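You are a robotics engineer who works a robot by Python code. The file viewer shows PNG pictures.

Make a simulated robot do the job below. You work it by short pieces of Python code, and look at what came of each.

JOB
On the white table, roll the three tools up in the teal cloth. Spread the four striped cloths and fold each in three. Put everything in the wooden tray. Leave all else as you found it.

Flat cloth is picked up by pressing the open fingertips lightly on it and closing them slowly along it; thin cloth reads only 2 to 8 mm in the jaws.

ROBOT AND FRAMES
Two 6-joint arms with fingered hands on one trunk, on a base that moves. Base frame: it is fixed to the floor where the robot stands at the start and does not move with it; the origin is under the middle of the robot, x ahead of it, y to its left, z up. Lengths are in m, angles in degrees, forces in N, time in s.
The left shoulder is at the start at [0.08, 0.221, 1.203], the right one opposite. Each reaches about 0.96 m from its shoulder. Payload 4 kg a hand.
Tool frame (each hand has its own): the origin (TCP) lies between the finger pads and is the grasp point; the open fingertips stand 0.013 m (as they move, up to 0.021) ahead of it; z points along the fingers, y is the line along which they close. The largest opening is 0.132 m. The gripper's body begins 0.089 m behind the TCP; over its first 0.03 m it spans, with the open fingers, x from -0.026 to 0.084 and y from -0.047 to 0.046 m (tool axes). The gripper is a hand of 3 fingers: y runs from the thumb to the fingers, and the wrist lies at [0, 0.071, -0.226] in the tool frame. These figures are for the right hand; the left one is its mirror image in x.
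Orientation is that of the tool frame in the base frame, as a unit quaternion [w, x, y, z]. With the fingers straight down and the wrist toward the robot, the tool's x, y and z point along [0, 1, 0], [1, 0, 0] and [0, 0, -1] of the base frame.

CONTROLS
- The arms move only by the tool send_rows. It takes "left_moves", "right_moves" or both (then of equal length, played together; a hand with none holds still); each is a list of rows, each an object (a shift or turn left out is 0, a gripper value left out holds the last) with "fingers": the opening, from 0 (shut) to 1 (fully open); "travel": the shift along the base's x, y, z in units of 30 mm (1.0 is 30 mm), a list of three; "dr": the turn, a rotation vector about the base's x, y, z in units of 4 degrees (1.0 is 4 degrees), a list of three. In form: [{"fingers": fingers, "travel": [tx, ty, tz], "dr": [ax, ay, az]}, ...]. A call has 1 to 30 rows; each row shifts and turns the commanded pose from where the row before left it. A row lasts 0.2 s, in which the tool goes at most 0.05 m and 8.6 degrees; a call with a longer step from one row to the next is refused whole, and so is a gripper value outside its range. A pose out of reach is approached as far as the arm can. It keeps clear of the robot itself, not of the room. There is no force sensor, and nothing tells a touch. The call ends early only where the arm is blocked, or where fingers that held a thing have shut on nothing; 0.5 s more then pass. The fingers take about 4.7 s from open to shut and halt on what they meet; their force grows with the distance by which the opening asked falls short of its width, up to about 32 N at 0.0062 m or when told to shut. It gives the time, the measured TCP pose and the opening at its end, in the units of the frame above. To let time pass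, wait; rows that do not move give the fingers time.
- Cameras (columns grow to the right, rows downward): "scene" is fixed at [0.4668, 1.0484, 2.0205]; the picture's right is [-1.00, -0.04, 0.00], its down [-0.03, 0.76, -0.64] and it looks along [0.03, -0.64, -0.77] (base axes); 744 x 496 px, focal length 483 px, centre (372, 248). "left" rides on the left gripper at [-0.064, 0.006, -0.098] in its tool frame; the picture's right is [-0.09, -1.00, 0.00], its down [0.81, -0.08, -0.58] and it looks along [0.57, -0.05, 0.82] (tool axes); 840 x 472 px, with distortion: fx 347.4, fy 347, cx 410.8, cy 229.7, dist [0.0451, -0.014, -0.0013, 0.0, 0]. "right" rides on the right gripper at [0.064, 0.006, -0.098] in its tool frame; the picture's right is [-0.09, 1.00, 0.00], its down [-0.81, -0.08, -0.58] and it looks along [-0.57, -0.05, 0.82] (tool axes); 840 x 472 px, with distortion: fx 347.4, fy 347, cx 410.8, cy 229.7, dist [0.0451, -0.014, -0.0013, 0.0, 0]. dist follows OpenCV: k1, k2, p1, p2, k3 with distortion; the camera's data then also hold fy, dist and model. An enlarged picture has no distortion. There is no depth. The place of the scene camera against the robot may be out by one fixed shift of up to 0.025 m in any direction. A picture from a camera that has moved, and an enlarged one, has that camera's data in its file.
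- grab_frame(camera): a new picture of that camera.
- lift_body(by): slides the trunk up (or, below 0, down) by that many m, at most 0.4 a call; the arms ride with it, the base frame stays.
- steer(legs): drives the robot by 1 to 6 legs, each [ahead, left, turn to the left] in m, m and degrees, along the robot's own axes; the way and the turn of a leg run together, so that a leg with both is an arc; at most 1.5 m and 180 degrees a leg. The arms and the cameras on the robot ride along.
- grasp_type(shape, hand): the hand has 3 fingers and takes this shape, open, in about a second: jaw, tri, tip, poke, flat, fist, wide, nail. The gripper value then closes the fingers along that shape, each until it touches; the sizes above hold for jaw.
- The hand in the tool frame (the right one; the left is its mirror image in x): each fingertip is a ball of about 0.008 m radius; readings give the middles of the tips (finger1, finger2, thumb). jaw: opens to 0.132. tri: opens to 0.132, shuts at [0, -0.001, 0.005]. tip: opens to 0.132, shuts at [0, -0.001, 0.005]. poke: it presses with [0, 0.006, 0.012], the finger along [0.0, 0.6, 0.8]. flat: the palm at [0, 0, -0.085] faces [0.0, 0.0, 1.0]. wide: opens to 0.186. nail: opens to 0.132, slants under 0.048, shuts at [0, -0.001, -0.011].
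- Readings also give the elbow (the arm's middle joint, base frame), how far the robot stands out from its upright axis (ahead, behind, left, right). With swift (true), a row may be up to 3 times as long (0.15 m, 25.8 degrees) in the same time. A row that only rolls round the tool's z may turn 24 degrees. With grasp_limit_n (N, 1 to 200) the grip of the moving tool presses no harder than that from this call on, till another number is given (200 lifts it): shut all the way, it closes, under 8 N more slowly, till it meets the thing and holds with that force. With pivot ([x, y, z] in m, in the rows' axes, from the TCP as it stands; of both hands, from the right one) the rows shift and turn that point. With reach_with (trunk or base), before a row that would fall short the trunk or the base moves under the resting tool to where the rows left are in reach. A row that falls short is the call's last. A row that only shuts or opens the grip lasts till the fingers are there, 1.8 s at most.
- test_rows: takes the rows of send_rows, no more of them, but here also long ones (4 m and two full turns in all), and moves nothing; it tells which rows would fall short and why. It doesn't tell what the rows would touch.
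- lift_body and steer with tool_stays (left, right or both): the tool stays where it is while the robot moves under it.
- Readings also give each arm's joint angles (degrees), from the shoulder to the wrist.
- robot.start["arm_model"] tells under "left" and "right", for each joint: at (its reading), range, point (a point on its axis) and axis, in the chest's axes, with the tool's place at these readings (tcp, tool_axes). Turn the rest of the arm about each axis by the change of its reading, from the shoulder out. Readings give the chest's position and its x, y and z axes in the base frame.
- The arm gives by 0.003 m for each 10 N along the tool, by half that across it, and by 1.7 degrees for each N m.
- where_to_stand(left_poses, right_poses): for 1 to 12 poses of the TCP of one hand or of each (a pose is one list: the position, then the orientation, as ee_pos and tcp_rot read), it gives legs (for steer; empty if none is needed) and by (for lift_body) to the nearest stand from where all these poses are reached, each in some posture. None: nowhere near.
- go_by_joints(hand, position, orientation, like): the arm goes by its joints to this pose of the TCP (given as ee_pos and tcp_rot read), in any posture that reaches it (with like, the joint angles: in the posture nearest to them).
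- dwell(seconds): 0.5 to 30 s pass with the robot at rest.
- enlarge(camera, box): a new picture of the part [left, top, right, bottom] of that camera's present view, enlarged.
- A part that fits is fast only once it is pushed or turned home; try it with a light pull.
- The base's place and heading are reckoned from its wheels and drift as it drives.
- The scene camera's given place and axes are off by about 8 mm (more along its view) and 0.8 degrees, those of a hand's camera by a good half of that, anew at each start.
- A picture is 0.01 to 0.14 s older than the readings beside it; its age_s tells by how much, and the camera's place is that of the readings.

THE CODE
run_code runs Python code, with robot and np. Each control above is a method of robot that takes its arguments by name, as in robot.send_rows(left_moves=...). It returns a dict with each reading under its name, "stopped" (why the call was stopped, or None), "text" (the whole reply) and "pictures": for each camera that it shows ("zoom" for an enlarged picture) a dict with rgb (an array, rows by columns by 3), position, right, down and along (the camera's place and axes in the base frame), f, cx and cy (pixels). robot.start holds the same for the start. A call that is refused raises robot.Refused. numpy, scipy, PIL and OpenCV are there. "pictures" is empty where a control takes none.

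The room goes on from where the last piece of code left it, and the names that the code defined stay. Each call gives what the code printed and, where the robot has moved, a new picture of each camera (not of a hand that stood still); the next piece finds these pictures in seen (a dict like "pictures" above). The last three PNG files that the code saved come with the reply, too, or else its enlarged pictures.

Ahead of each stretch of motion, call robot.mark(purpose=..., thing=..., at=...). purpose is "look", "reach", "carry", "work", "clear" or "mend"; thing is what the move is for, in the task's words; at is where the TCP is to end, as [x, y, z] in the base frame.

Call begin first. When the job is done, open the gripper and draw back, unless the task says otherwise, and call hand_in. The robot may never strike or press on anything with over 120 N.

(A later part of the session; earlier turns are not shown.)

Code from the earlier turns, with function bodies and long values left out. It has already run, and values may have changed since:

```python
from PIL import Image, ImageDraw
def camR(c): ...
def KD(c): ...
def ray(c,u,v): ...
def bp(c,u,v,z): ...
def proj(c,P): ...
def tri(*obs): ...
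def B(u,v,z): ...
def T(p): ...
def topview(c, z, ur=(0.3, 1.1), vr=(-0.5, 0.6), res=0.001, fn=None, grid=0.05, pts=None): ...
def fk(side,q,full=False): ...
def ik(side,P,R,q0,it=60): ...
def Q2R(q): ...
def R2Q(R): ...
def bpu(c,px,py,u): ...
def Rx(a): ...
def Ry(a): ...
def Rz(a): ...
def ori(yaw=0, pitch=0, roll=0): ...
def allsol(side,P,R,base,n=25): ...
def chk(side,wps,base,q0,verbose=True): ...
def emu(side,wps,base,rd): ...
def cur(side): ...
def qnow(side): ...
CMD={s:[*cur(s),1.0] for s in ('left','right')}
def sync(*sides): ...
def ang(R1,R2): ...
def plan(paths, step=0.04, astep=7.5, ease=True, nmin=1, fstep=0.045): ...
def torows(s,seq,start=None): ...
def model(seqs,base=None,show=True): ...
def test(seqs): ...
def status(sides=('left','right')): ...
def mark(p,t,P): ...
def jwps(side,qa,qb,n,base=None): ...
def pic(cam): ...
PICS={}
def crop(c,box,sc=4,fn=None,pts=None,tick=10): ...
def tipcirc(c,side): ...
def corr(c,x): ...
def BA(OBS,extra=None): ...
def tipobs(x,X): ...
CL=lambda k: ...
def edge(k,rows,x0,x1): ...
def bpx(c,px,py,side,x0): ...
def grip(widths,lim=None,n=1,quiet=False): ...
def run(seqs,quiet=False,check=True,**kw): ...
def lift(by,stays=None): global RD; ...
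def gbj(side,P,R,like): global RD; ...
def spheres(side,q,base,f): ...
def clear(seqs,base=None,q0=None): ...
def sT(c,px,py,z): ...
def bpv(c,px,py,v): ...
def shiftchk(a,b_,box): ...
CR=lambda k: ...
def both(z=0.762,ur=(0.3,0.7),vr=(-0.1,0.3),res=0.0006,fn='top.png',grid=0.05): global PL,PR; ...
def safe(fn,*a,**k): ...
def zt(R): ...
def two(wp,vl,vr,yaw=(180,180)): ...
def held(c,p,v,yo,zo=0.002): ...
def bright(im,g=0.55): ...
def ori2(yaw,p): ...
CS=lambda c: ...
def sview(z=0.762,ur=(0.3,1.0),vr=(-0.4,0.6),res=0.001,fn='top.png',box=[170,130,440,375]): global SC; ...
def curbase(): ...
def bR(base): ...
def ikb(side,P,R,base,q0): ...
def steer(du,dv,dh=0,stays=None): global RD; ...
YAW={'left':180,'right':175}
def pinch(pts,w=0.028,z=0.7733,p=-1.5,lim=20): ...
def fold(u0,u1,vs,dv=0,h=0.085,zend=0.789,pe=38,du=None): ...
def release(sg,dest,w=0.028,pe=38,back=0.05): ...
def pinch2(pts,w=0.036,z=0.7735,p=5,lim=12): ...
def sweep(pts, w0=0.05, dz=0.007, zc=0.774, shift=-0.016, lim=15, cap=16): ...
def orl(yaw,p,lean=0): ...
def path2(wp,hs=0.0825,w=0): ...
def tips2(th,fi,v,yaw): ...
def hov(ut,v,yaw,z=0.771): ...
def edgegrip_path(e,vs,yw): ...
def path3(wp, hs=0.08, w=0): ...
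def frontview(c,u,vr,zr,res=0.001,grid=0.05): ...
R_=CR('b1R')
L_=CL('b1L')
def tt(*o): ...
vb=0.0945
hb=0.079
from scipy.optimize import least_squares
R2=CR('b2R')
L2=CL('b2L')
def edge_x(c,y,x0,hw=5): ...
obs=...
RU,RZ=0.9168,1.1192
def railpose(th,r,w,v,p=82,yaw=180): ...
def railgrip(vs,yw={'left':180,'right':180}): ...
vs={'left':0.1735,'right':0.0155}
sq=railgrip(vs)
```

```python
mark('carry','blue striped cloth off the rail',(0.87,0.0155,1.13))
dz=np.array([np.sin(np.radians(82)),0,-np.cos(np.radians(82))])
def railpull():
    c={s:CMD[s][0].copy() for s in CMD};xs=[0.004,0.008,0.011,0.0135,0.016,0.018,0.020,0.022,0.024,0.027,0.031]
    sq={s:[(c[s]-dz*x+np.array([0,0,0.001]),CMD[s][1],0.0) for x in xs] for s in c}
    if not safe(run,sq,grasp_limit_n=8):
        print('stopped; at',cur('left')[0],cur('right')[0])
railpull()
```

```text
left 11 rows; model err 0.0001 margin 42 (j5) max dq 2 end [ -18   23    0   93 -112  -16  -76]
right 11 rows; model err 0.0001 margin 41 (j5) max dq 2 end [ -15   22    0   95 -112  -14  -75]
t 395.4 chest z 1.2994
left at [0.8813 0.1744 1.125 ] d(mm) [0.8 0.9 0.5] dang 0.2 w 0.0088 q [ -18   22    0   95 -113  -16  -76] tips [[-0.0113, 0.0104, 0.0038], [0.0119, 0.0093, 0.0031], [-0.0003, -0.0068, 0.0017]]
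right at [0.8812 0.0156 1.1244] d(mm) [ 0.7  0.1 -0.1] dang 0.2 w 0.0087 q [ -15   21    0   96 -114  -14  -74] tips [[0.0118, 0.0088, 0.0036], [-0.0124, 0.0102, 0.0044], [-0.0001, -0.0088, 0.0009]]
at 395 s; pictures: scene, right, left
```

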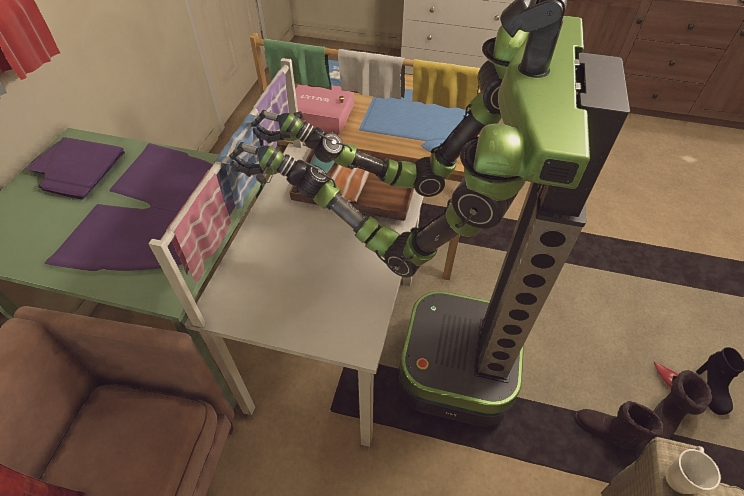

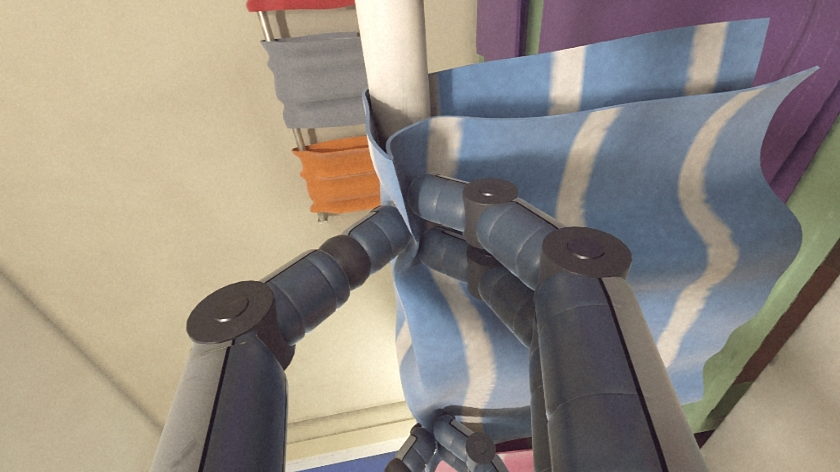

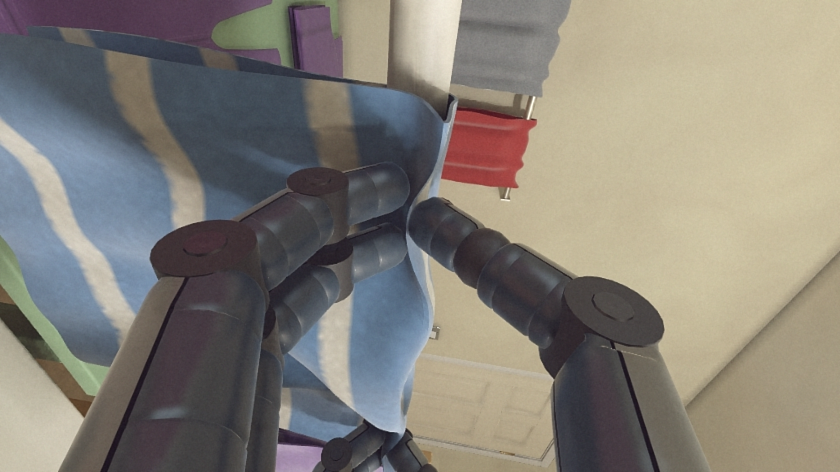

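```python
mark('carry','blue striped cloth to the table',(0.612,0.056,0.787))
wp=[(0.85,0.097,1.137,78,180,180,0),(0.78,0.11,1.155,68,183,176,0),(0.725,0.122,1.145,60,184,174,0),(0.75,0.131,1.07,57,184,174,0)]
sq=plan(path3(wp,hb),step=[0.016,0.024,0.024,0.026],astep=6);clear(sq);safe(run,sq,grasp_limit_n=20)
c=robot.enlarge(camera='scene',box=[190,110,350,270])['pictures']['zoom'];Image.fromarray(c['rgb']).save('c.png')
```

```text
clear {'rail': (0.008, 'l.f2@0'), 'arms': (0.026, 'wrist-wrist@11')}
left 12 rows; model err 0.0001 margin 14 (j7) max dq 18 end [ -19    9    0  124  -34  -41 -152]
right 12 rows; model err 0.0000 margin 18 (j4) max dq 20 end [ -26   12    0  120  -46  -44 -142]
t 399.2 chest z 1.2994
left at [0.7504 0.2109 1.07  ] d(mm) [0.4 0.9 0. ] dang 0.3 w 0.0062 q [ -19    8    0  124  -34  -40 -151] tips [[-0.0118, 0.0093, 0.0038], [0.0121, 0.0073, 0.003], [-0.0004, -0.007, 0.0021]]
right at [0.7507 0.0526 1.0701] d(mm) [0.7 0.6 0.1] dang 0.3 w 0.0072 q [ -26   11    0  120  -47  -44 -142] tips [[0.0118, 0.0088, 0.0036], [-0.0125, 0.0089, 0.0038], [-0.0001, -0.0076, 0.001]]
at 399 s; pictures: scene, right, left, c.png
```

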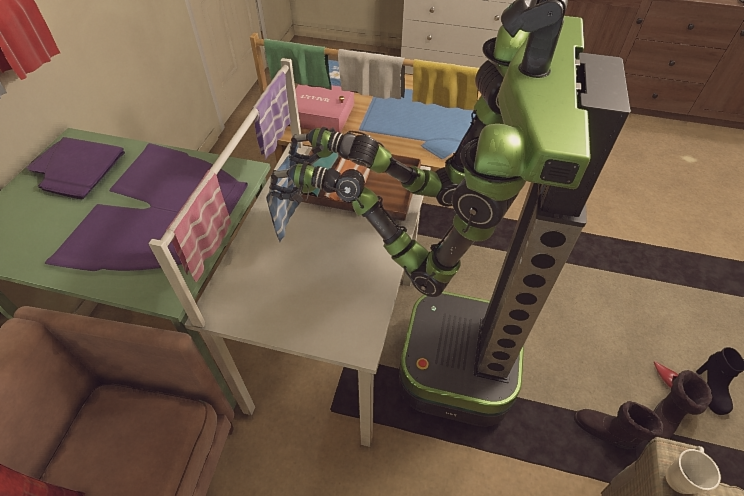

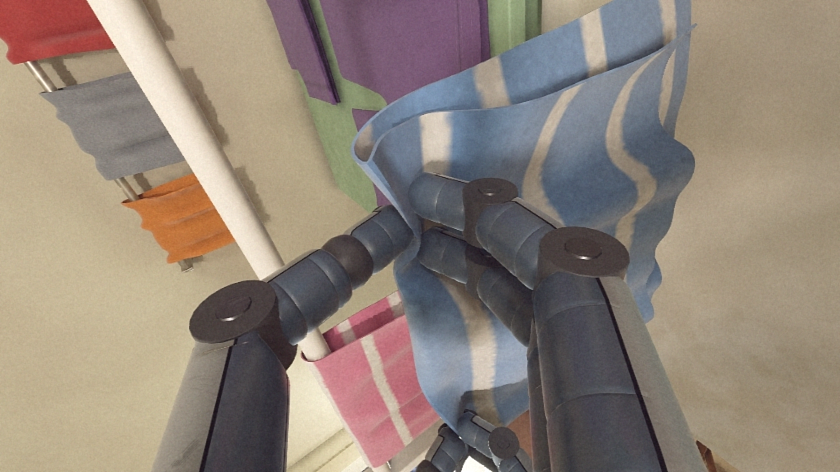

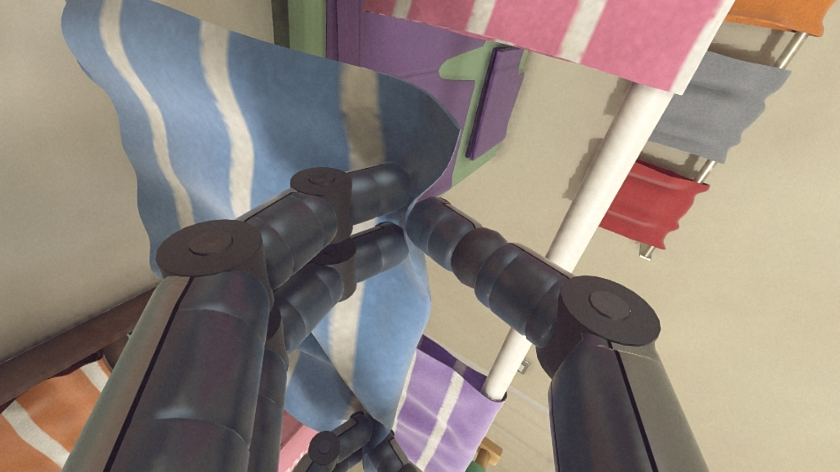

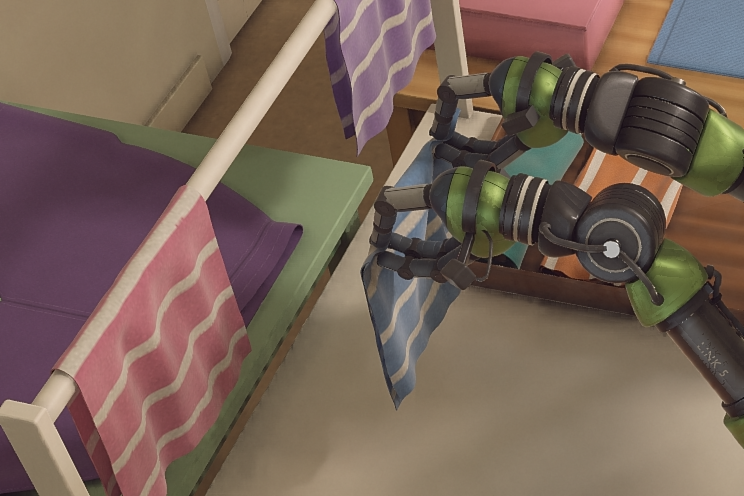

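```python
vc=0.135
wp=[(0.81,vc,1.02,56,183,175,0),(0.838,vc,0.985,55,182,176,0),(0.815,vc,0.955,54,182,176,0),(0.72,vc,0.872,51,181,177,0),(0.64,vc,0.806,48,180,178,0),(0.612,vc,0.787,48,180,178,0)]
sq=plan(path3(wp,hb),step=[0.028,0.02,0.018,0.028,0.026,0.014],astep=6);clear(sq);safe(run,sq)
sview(ur=(0.5,0.92),vr=(-0.05,0.35),res=0.0007,fn='s.png');
```

```text
clear {'table': (0.018, 'r.k1@19'), 'rail': (0.041, 'r.th@5'), 'trayL': (0.035, 'r.cam@19'), 'arms': (0.026, 'wrist-wrist@0')}
left 20 rows; model err 0.0001 margin 21 (j7) max dq 6 end [-27 -19   0 109 -87 -26 -93]
right 20 rows; model err 0.0001 margin 30 (j4) max dq 5 end [-37 -14   0 105 -86 -39 -92]
t 406.3 chest z 1.2994
left at [0.6125 0.215  0.7879] d(mm) [0.5 1.  0.9] dang 0.2 w 0.0062 q [-27 -19   0 108 -89 -27 -90] tips [[-0.0118, 0.0093, 0.0038], [0.0121, 0.0073, 0.003], [-0.0004, -0.007, 0.0021]]
right at [0.6128 0.0566 0.7871] d(mm) [0.8 0.6 0.1] dang 0.2 w 0.0072 q [-37 -14   0 104 -87 -39 -90] tips [[0.0118, 0.0088, 0.0036], [-0.0125, 0.0089, 0.0038], [-0.0001, -0.0076, 0.001]]
at 406 s; pictures: scene, right, left, s.png
```

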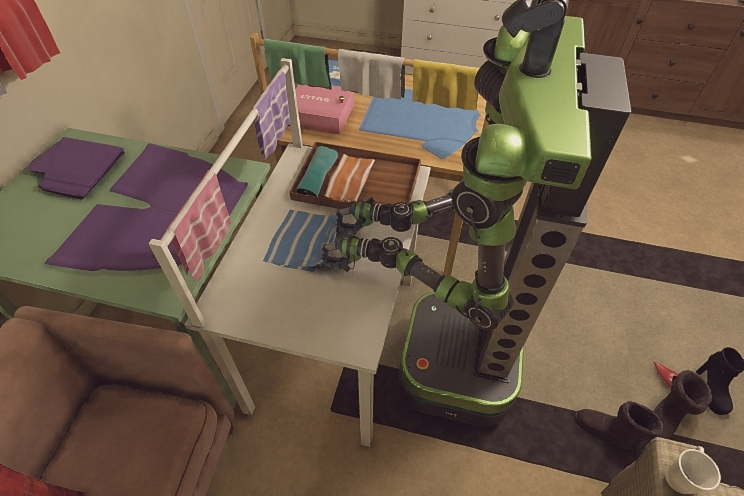

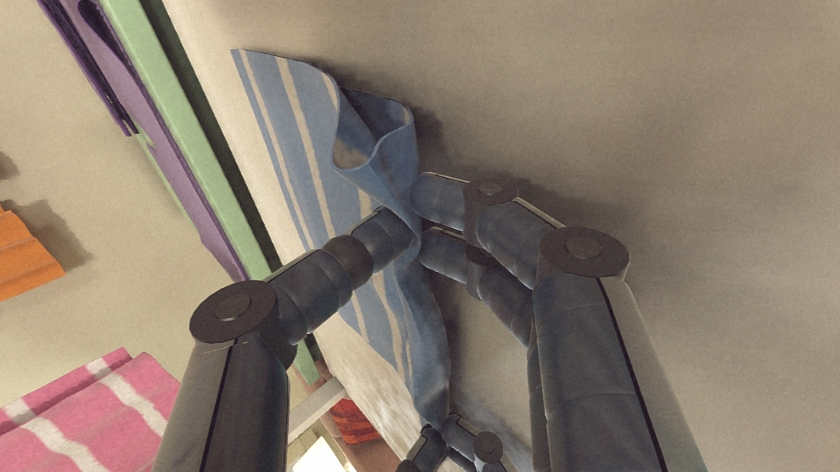

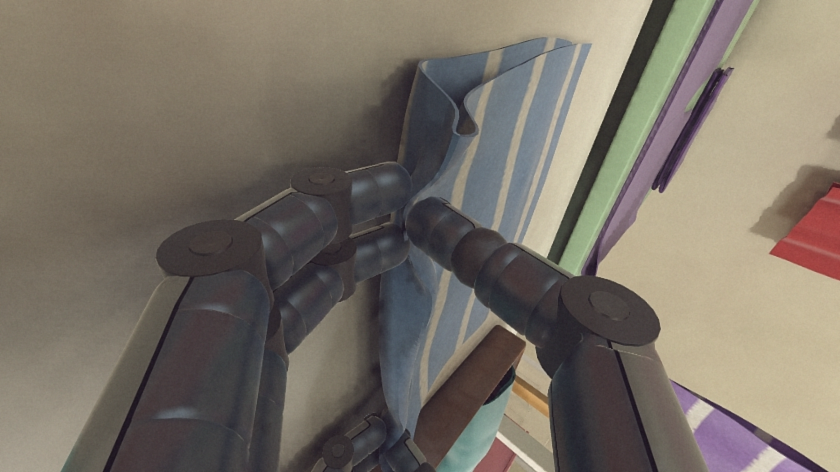

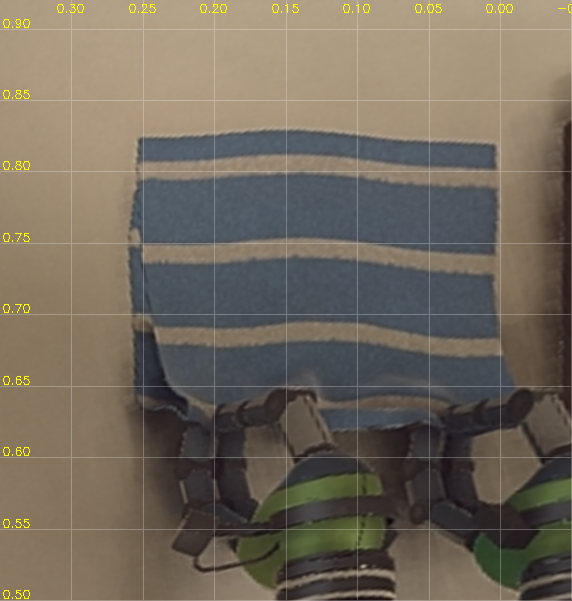

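```python
release(1,{'left':((0.81,0.214,0.825),ori(181,0)),'right':((0.808,0.046,0.825),ori(175,0))},pe=48,back=0.025)
both(ur=(0.58,0.88),vr=(-0.04,0.31),res=0.0005)
```

```text
clear {'table': (0.019, 'r.k1@0'), 'rail': (0.026, 'l.kt@13'), 'trayL': (0.037, 'r.cam@0'), 'arms': (0.032, 'wrist-wrist@6')}
left 14 rows; model err 0.0001 margin 5 (j7) max dq 16 end [ -11   34    0   70   -9  -65 -167]
right 14 rows; model err 0.0001 margin 15 (j7) max dq 13 end [ -16   36    0   66  -15  -65 -157]
t 411.5 chest z 1.2994
left at [0.8101 0.2146 0.8246] d(mm) [ 0.1  0.6 -0.4] dang 0.1 w 0.0263 q [ -12   33    0   70   -9  -65 -167] tips [[-0.0119, 0.0215, 0.0048], [0.0115, 0.0223, 0.0064], [0.0001, -0.0214, 0.0045]]
right at [0.8082 0.0473 0.8251] d(mm) [0.2 1.3 0.1] dang 0.2 w 0.0287 q [ -16   35    0   67  -15  -65 -157] tips [[0.0115, 0.0208, 0.0051], [-0.0113, 0.0213, 0.0054], [-0.0005, -0.0232, 0.0046]]
at 412 s; pictures: scene, right, left, top.png
```

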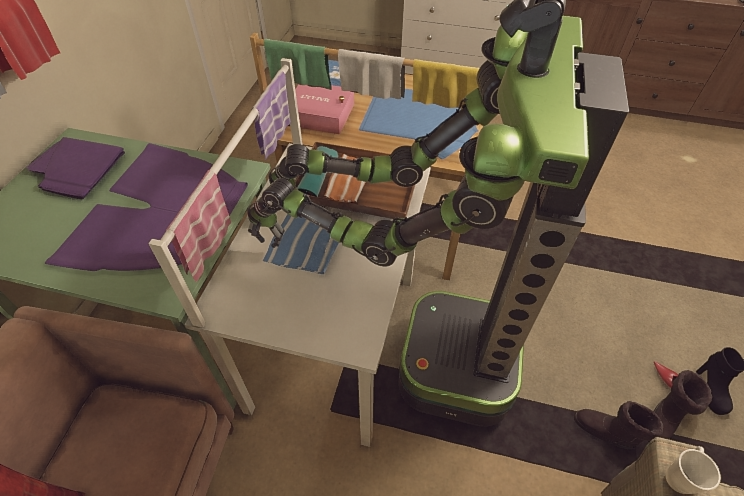

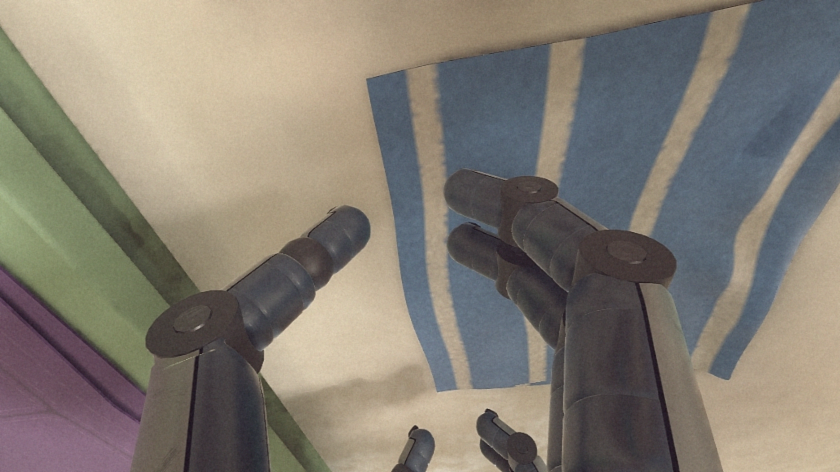

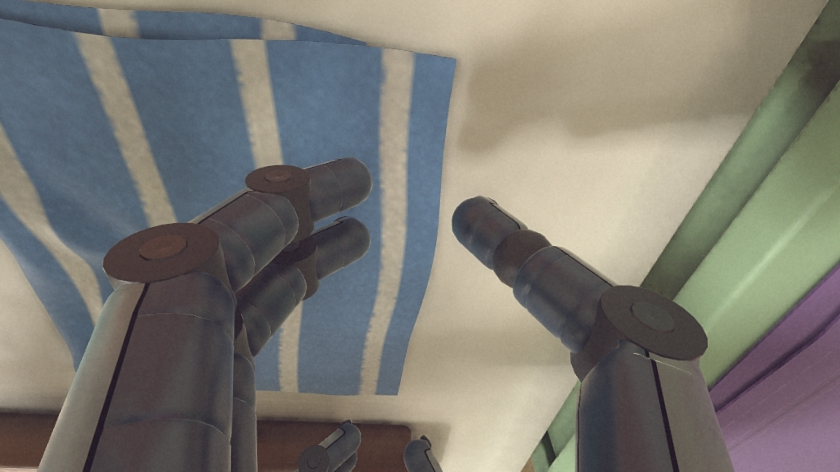

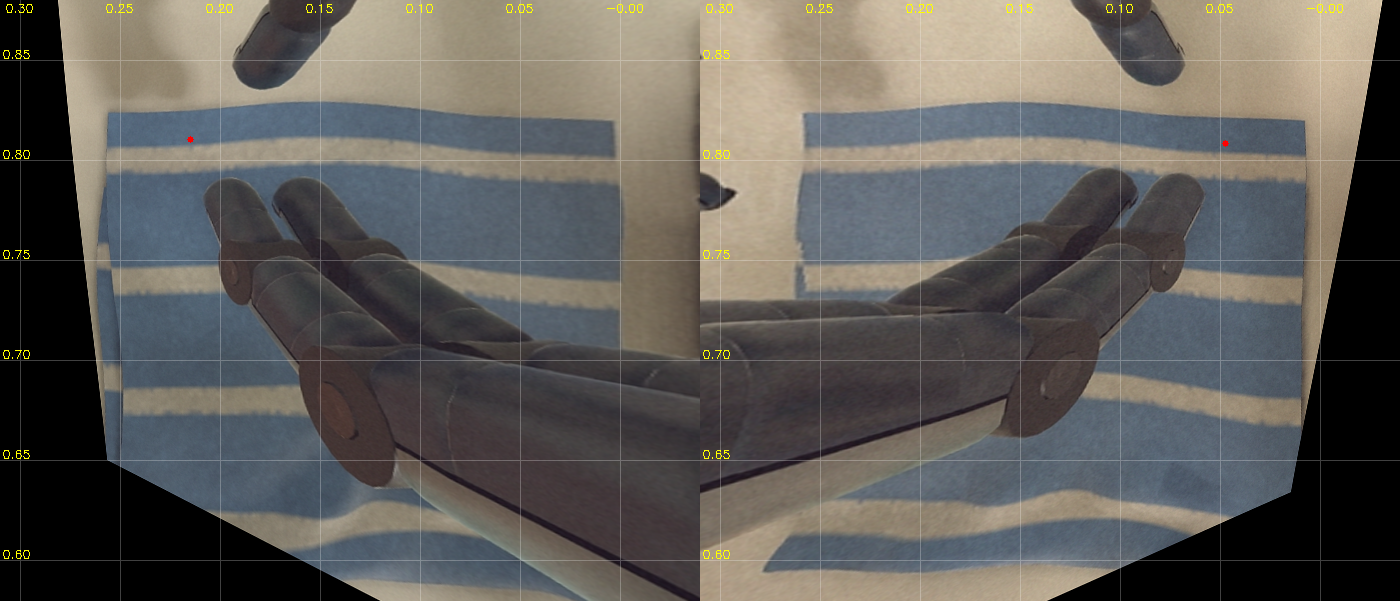

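```python
mark('reach','top hem of the blue striped cloth',(0.808,0.048,0.7733))
YAW['left']=181
pinch({'left':(0.8115,0.216),'right':(0.8075,0.048)})
mark('work','blue striped cloth (spread)',(0.392,0.048,0.787))
hs=0.084;vc=0.132
sq=plan(path2([(0.80,vc,0.797,3,181,175),(0.745,vc,0.865,10,181,175)],hs),step=[0.012,0.024],astep=6);clear(sq);safe(run,sq)
```

```text
clear {'rail': (0.028, 'l.palmT@2'), 'arms': (0.041, 'wrist-wrist@5')}
left 6 rows; model err 0.0001 margin 5 (j7) max dq 3 end [ -11   35    0   61   -9  -58 -166]
right 6 rows; model err 0.0001 margin 15 (j7) max dq 3 end [ -16   36    0   58  -16  -59 -155]
t 413.1 chest z 1.2996
left at [0.8124 0.2167 0.7747] d(mm) [0.9 0.7 1.4] dang 0.4 w 0.0267 q [ -11   34    0   61   -9  -57 -166] tips [[-0.0119, 0.0215, 0.0048], [0.0115, 0.0223, 0.0064], [0.0001, -0.0214, 0.0045]]
right at [0.8083 0.049  0.7746] d(mm) [0.8 1.  1.3] dang 0.2 w 0.0289 q [ -16   36    0   58  -16  -58 -154] tips [[0.0115, 0.0208, 0.0051], [-0.0113, 0.0213, 0.0054], [-0.0005, -0.0232, 0.0046]]
left 1 rows; model err 0.0000 margin 6 (j7) max dq 1 end [ -11   35    0   61   -9  -58 -166]
right 1 rows; model err 0.0000 margin 17 (j7) max dq 0 end [ -16   36    0   58  -16  -58 -155]
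t 415.6 chest z 1.2994
left at [0.8134 0.216  0.7745] d(mm) [ 1.9 -0.   1.2] dang 0.5 w 0.0 q [ -11   34    0   61   -9  -57 -166] tips [[-0.012, 0.0016, 0.003], [0.0123, 0.0081, 0.0057], [0.0002, -0.0043, 0.004]]
right at [0.8082 0.0493 0.774 ] d(mm) [0.7 1.3 0.7] dang 0.2 w 0.0 q [ -16   36    0   57  -16  -58 -154] tips [[0.012, 0.0024, 0.0038], [-0.0118, 0.001, 0.0054], [0.0001, -0.0032, 0.0018]]
clear {'rail': (0.032, 'l.palmT@0'), 'arms': (0.041, 'wrist-wrist@6')}
left 7 rows; model err 0.0000 margin 6 (j7) max dq 7 end [ -14   19    0   98  -12  -69 -166]
right 7 rows; model err 0.0000 margin 16 (j7) max dq 8 end [ -20   21    0   95  -19  -70 -156]
t 418.0 chest z 1.2994
left at [0.7458 0.2166 0.8644] d(mm) [ 0.8  0.6 -0.6] dang 0.3 w 0.0 q [ -14   19    0   98  -12  -68 -166] tips [[-0.012, 0.0, 0.0028], [0.0123, 0.0081, 0.0057], [-0.0001, -0.0046, 0.0037]]
right at [0.7455 0.049  0.865 ] d(mm) [0.5 1.  0. ] dang 0.3 w 0.0 q [ -20   21    0   95  -20  -69 -156] tips [[0.012, 0.0024, 0.0038], [-0.0118, 0.001, 0.0054], [0.0, -0.0024, 0.0017]]
at 418 s; pictures: scene, right, left
```

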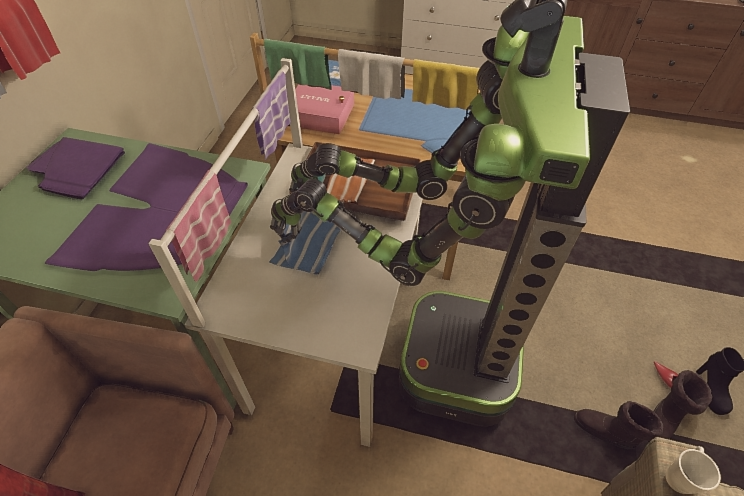

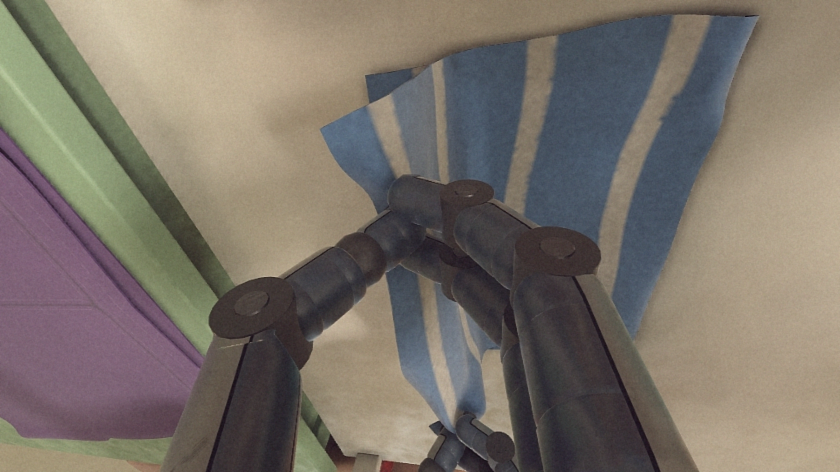

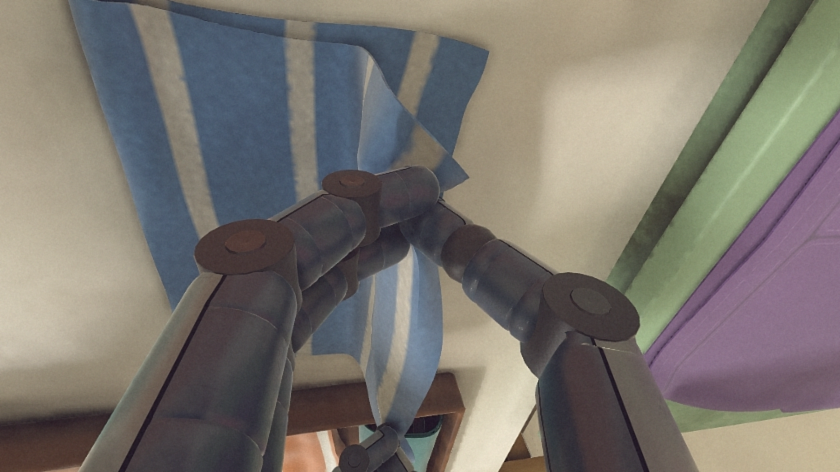

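```python
steer(-0.08,0,0)
wp=[(0.60,vc,0.895,18,181,175),(0.51,vc,0.865,28,180,176),(0.43,vc,0.812,40,180,177),(0.392,vc,0.786,44,180,177)]
sq=plan(path2(wp,hs),step=[0.024,0.026,0.024,0.014],astep=6);clear(sq);safe(run,sq)
sview(ur=(0.3,0.9),vr=(-0.05,0.35),res=0.0008,fn='s.png');
```

```text
steer None [0.012 0.107 0.091 1.299] 421.2
clear {'table': (0.032, 'r.k1@13'), 'arms': (0.041, 'wrist-wrist@3')}
left 15 rows; model err 0.0001 margin 6 (j7) max dq 13 end [-49 -36   0 121 -87 -49 -88]
right 15 rows; model err 0.0001 margin 16 (j7) max dq 10 end [-60 -29   0 117 -84 -62 -89]
t 425.4 chest z 1.2994
left at [0.3917 0.216  0.7862] d(mm) [-0.3  0.   0.2] dang 0.2 w 0.0 q [-49 -36   0 120 -87 -49 -87] tips [[-0.012, 0.0, 0.0028], [0.0123, 0.0081, 0.0057], [-0.0001, -0.0046, 0.0037]]
right at [0.3922 0.0476 0.7862] d(mm) [ 0.2 -0.4  0.2] dang 0.2 w 0.0 q [-60 -29   0 116 -85 -62 -88] tips [[0.012, 0.0041, 0.0056], [-0.0117, 0.0037, 0.0048], [0.0002, -0.0039, 0.0036]]
at 425 s; pictures: scene, right, left, s.png
```

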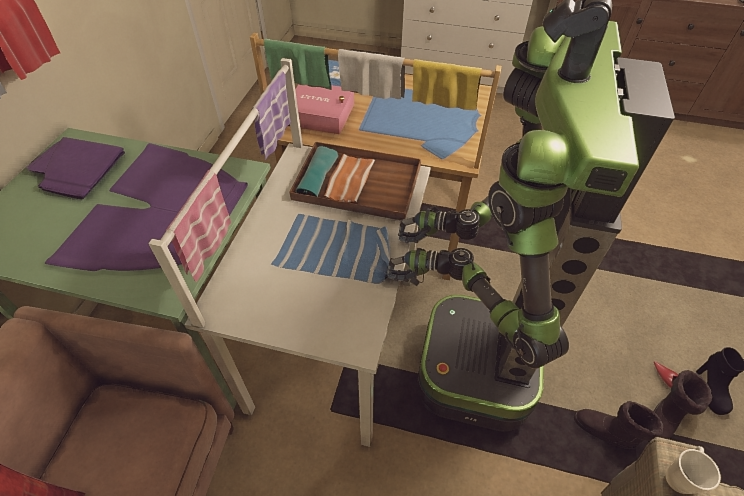

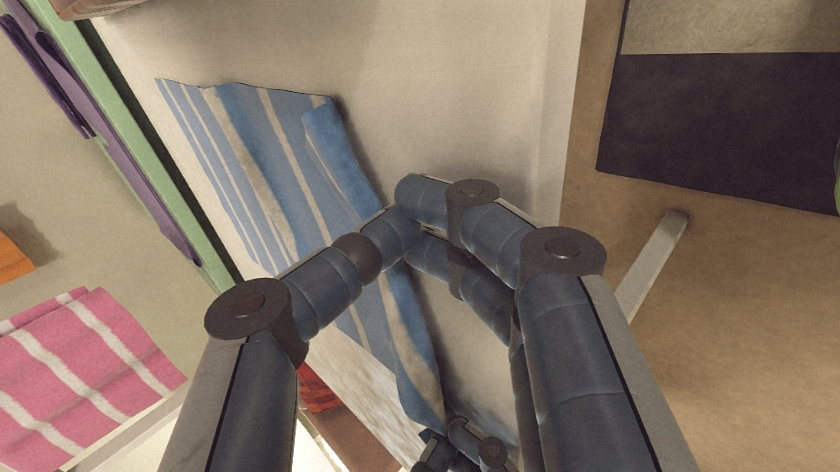

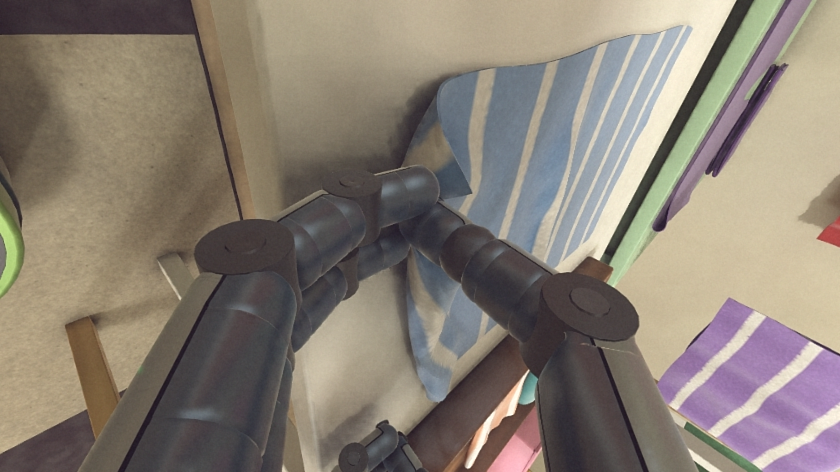

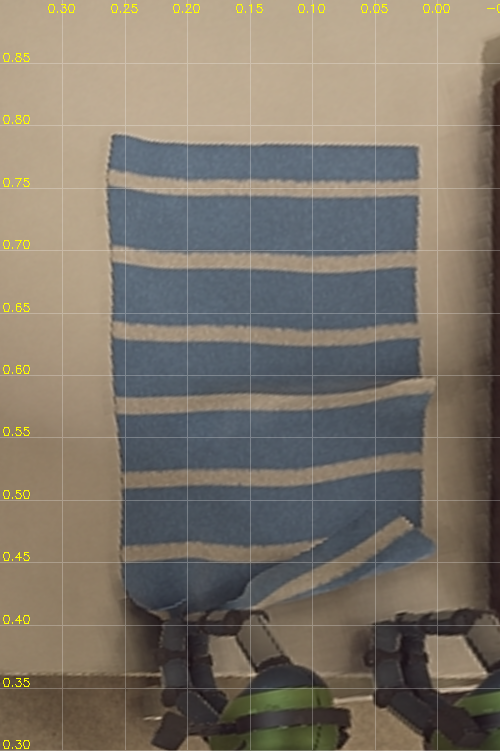

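```python
a=robot.enlarge(camera='right',box=[200,60,440,230])['pictures']['zoom'];Image.fromarray(a['rgb']).save('a.png');ZA=CR(a)
c=robot.enlarge(camera='scene',box=[340,210,420,290])['pictures']['zoom'];Image.fromarray(np.clip(c['rgb']*1.3,0,255).astype(np.uint8)).save('c.png');ZC=CS(c)
b=robot.enlarge(camera='left',box=[370,260,550,420])['pictures']['zoom'];Image.fromarray(b['rgb']).save('b.png');ZB=CL(b)
```

```text
at 426 s; pictures: a.png, c.png, b.png
```

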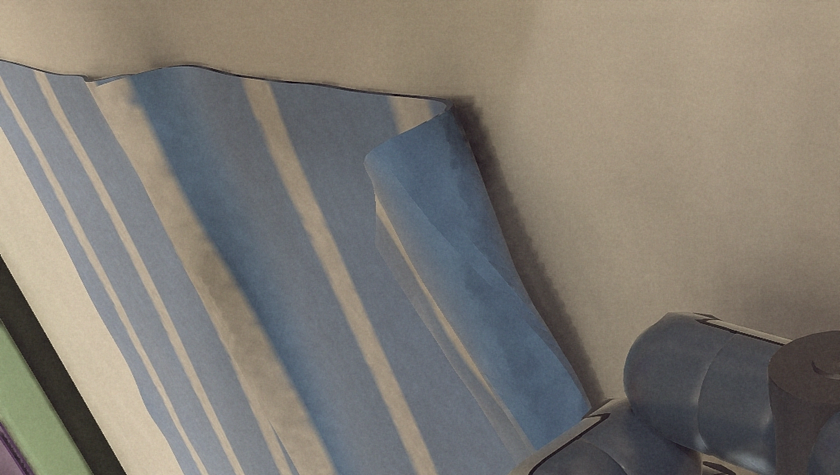

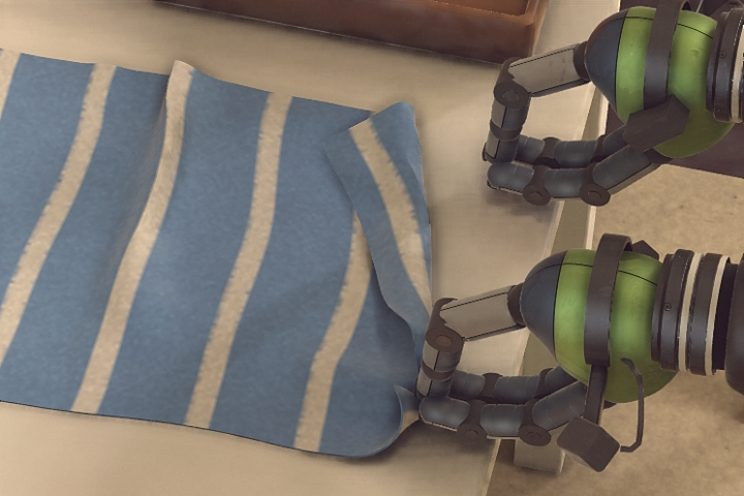

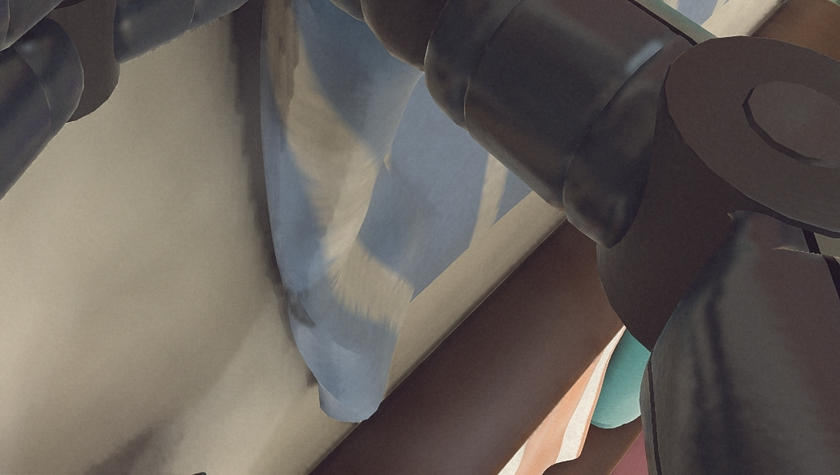

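```python
mark('mend','folded-over corner of the blue striped cloth',(0.372,0.03,0.779))
P={'right':[((0.43,0.05,0.822),ori(176,28),0),((0.50,0.062,0.812),ori(175,12),0),((0.522,0.068,0.781),ori(175,8),0),((0.50,0.063,0.7785),ori(175,8),0),((0.42,0.042,0.7785),ori(175,12),0),((0.375,0.03,0.7785),ori(175,15),0),((0.365,0.032,0.80),ori(175,15),0)]}
sq=plan(P,step=[0.026,0.028,0.016,0.012,0.02,0.02,0.016],astep=7);clear(sq);safe(run,sq)
sview(ur=(0.3,0.9),vr=(-0.05,0.35),res=0.0008,fn='s.png');
```

```text
clear {'table': (0.041, 'r.k1@0'), 'arms': (0.047, 'wrist-wrist@0')}
right 19 rows; model err 0.0001 margin 15 (j4) max dq 15 end [ -45  -25    0  132  -41  -70 -128]
t 430.8 chest z 1.2994
right at [0.3651 0.0323 0.7999] d(mm) [ 0.1  0.3 -0.1] dang 0.2 w 0.0 q [ -45  -25    0  131  -42  -69 -127] tips [[0.0121, 0.001, 0.0042], [-0.0118, 0.0004, 0.0045], [0.0009, -0.0015, 0.0011]]
at 431 s; pictures: scene, right, s.png
```

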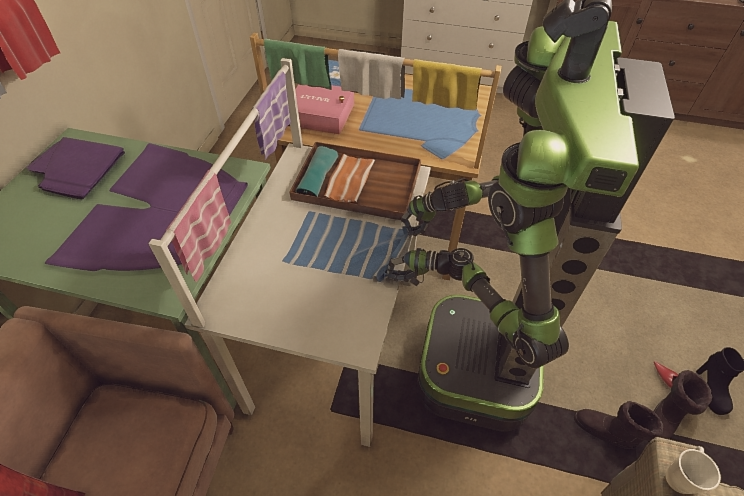

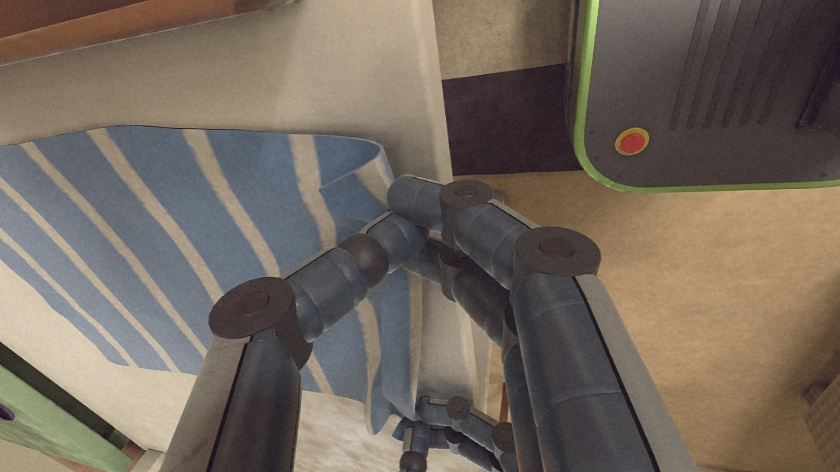

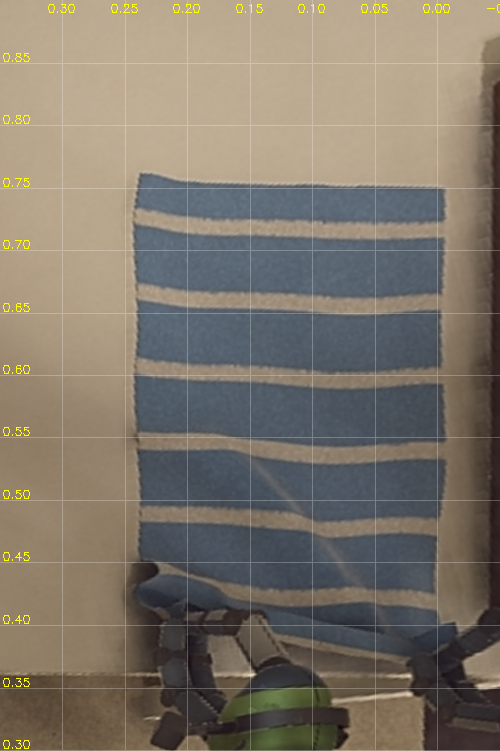

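```python
both(z=0.766,ur=(0.32,0.56),vr=(-0.05,0.30),res=0.0005)
a=robot.enlarge(camera='right',box=[270,100,470,260])['pictures']['zoom'];Image.fromarray(a['rgb']).save('a.png');ZA=CR(a)
c=robot.enlarge(camera='scene',box=[350,210,430,295])['pictures']['zoom'];Image.fromarray(np.clip(c['rgb']*1.3,0,255).astype(np.uint8)).save('c.png');ZC=CS(c)
```

```text
at 431 s; pictures: top.png, a.png, c.png
```

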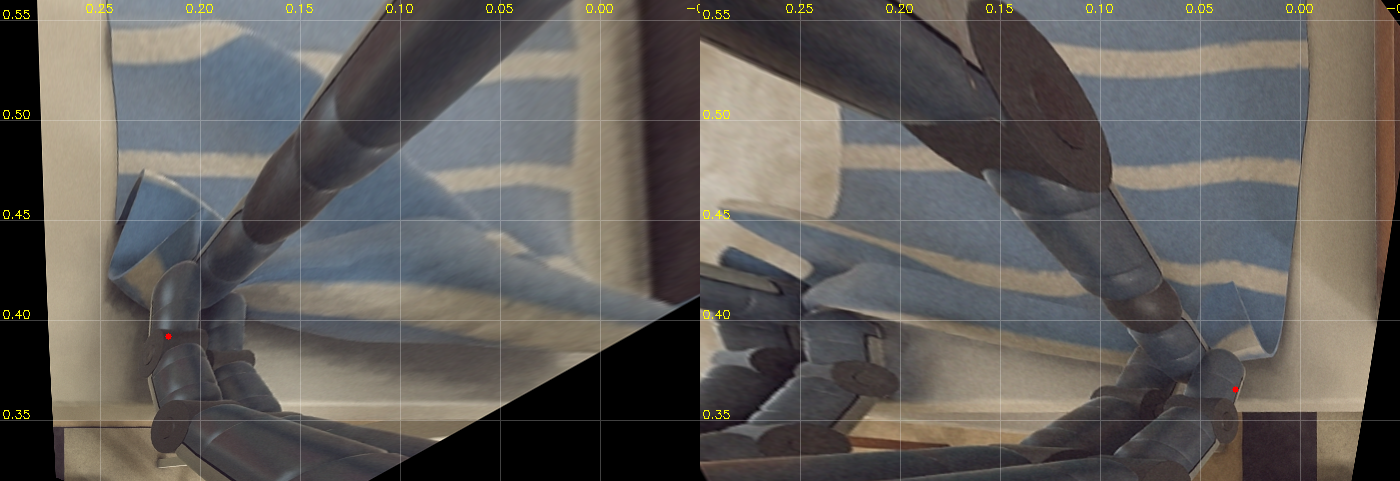

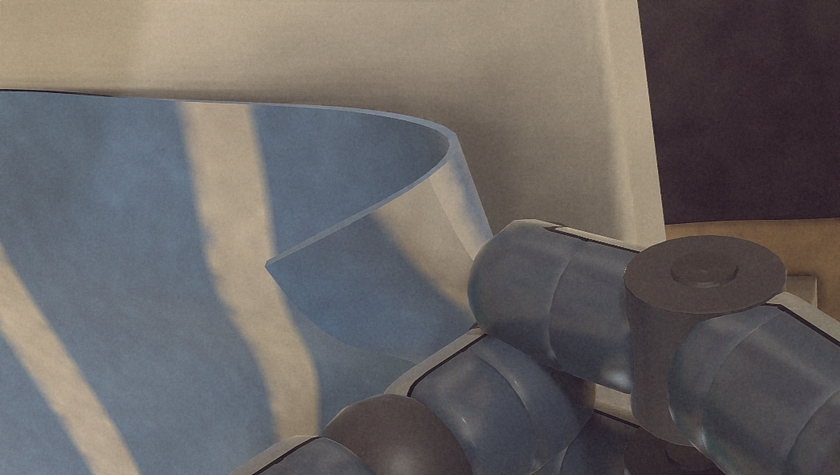

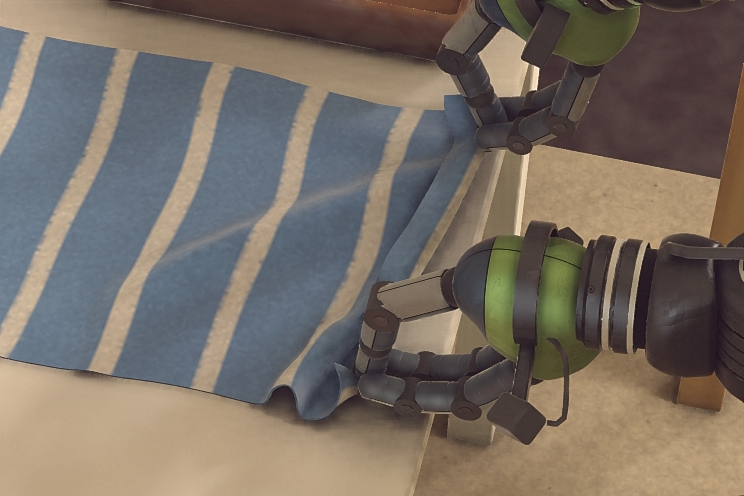

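```python
mark('clear','blue striped cloth',(0.40,0.05,0.84))
safe(grip,{'left':0.026,'right':0.03},quiet=True)
P={'left':[((0.368,0.216,0.785),ori(181,38),0.028),((0.345,0.216,0.792),ori(181,30),0.028),((0.35,0.213,0.825),ori(181,15),0.028),((0.40,0.208,0.84),ori(181,3),0.028)],
   'right':[((0.355,0.034,0.802),ori(175,15),0.028),((0.35,0.036,0.815),ori(175,12),0.028),((0.365,0.04,0.835),ori(175,7),0.028),((0.40,0.042,0.84),ori(175,2),0.028)]}
sq=plan(P,step=[0.014,0.018,0.022,0.026],astep=7);clear(sq);safe(run,sq)
both(z=0.763,ur=(0.30,0.60),vr=(-0.05,0.30),res=0.0005)
c=robot.enlarge(camera='scene',box=[330,205,430,295])['pictures']['zoom'];Image.fromarray(np.clip(c['rgb']*1.3,0,255).astype(np.uint8)).save('c.png')
```

```text
clear {'table': (0.037, 'l.k1@0'), 'arms': (0.039, 'wrist-wrist@8')}
left 9 rows; model err 0.0000 margin 8 (j4) max dq 14 end [ -28  -14    0  134  -19  -82 -155]
right 9 rows; model err 0.0001 margin 11 (j4) max dq 4 end [ -35  -10    0  131  -25  -87 -147]
t 434.2 chest z 1.2995
left at [0.3998 0.208  0.8399] d(mm) [-0.2 -0.  -0.1] dang 0.3 w 0.029 q [ -28  -15    0  134  -19  -81 -155] tips [[-0.0119, 0.0226, 0.0056], [0.0121, 0.022, 0.0044], [-0.0001, -0.0236, 0.0042]]
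right at [0.4004 0.0421 0.8398] d(mm) [ 0.4  0.1 -0.2] dang 0.2 w 0.0283 q [ -35  -11    0  131  -25  -86 -146] tips [[0.012, 0.0226, 0.0044], [-0.0119, 0.0222, 0.0043], [0.0001, -0.0226, 0.0042]]
at 434 s; pictures: scene, right, left, top.png, c.png
```

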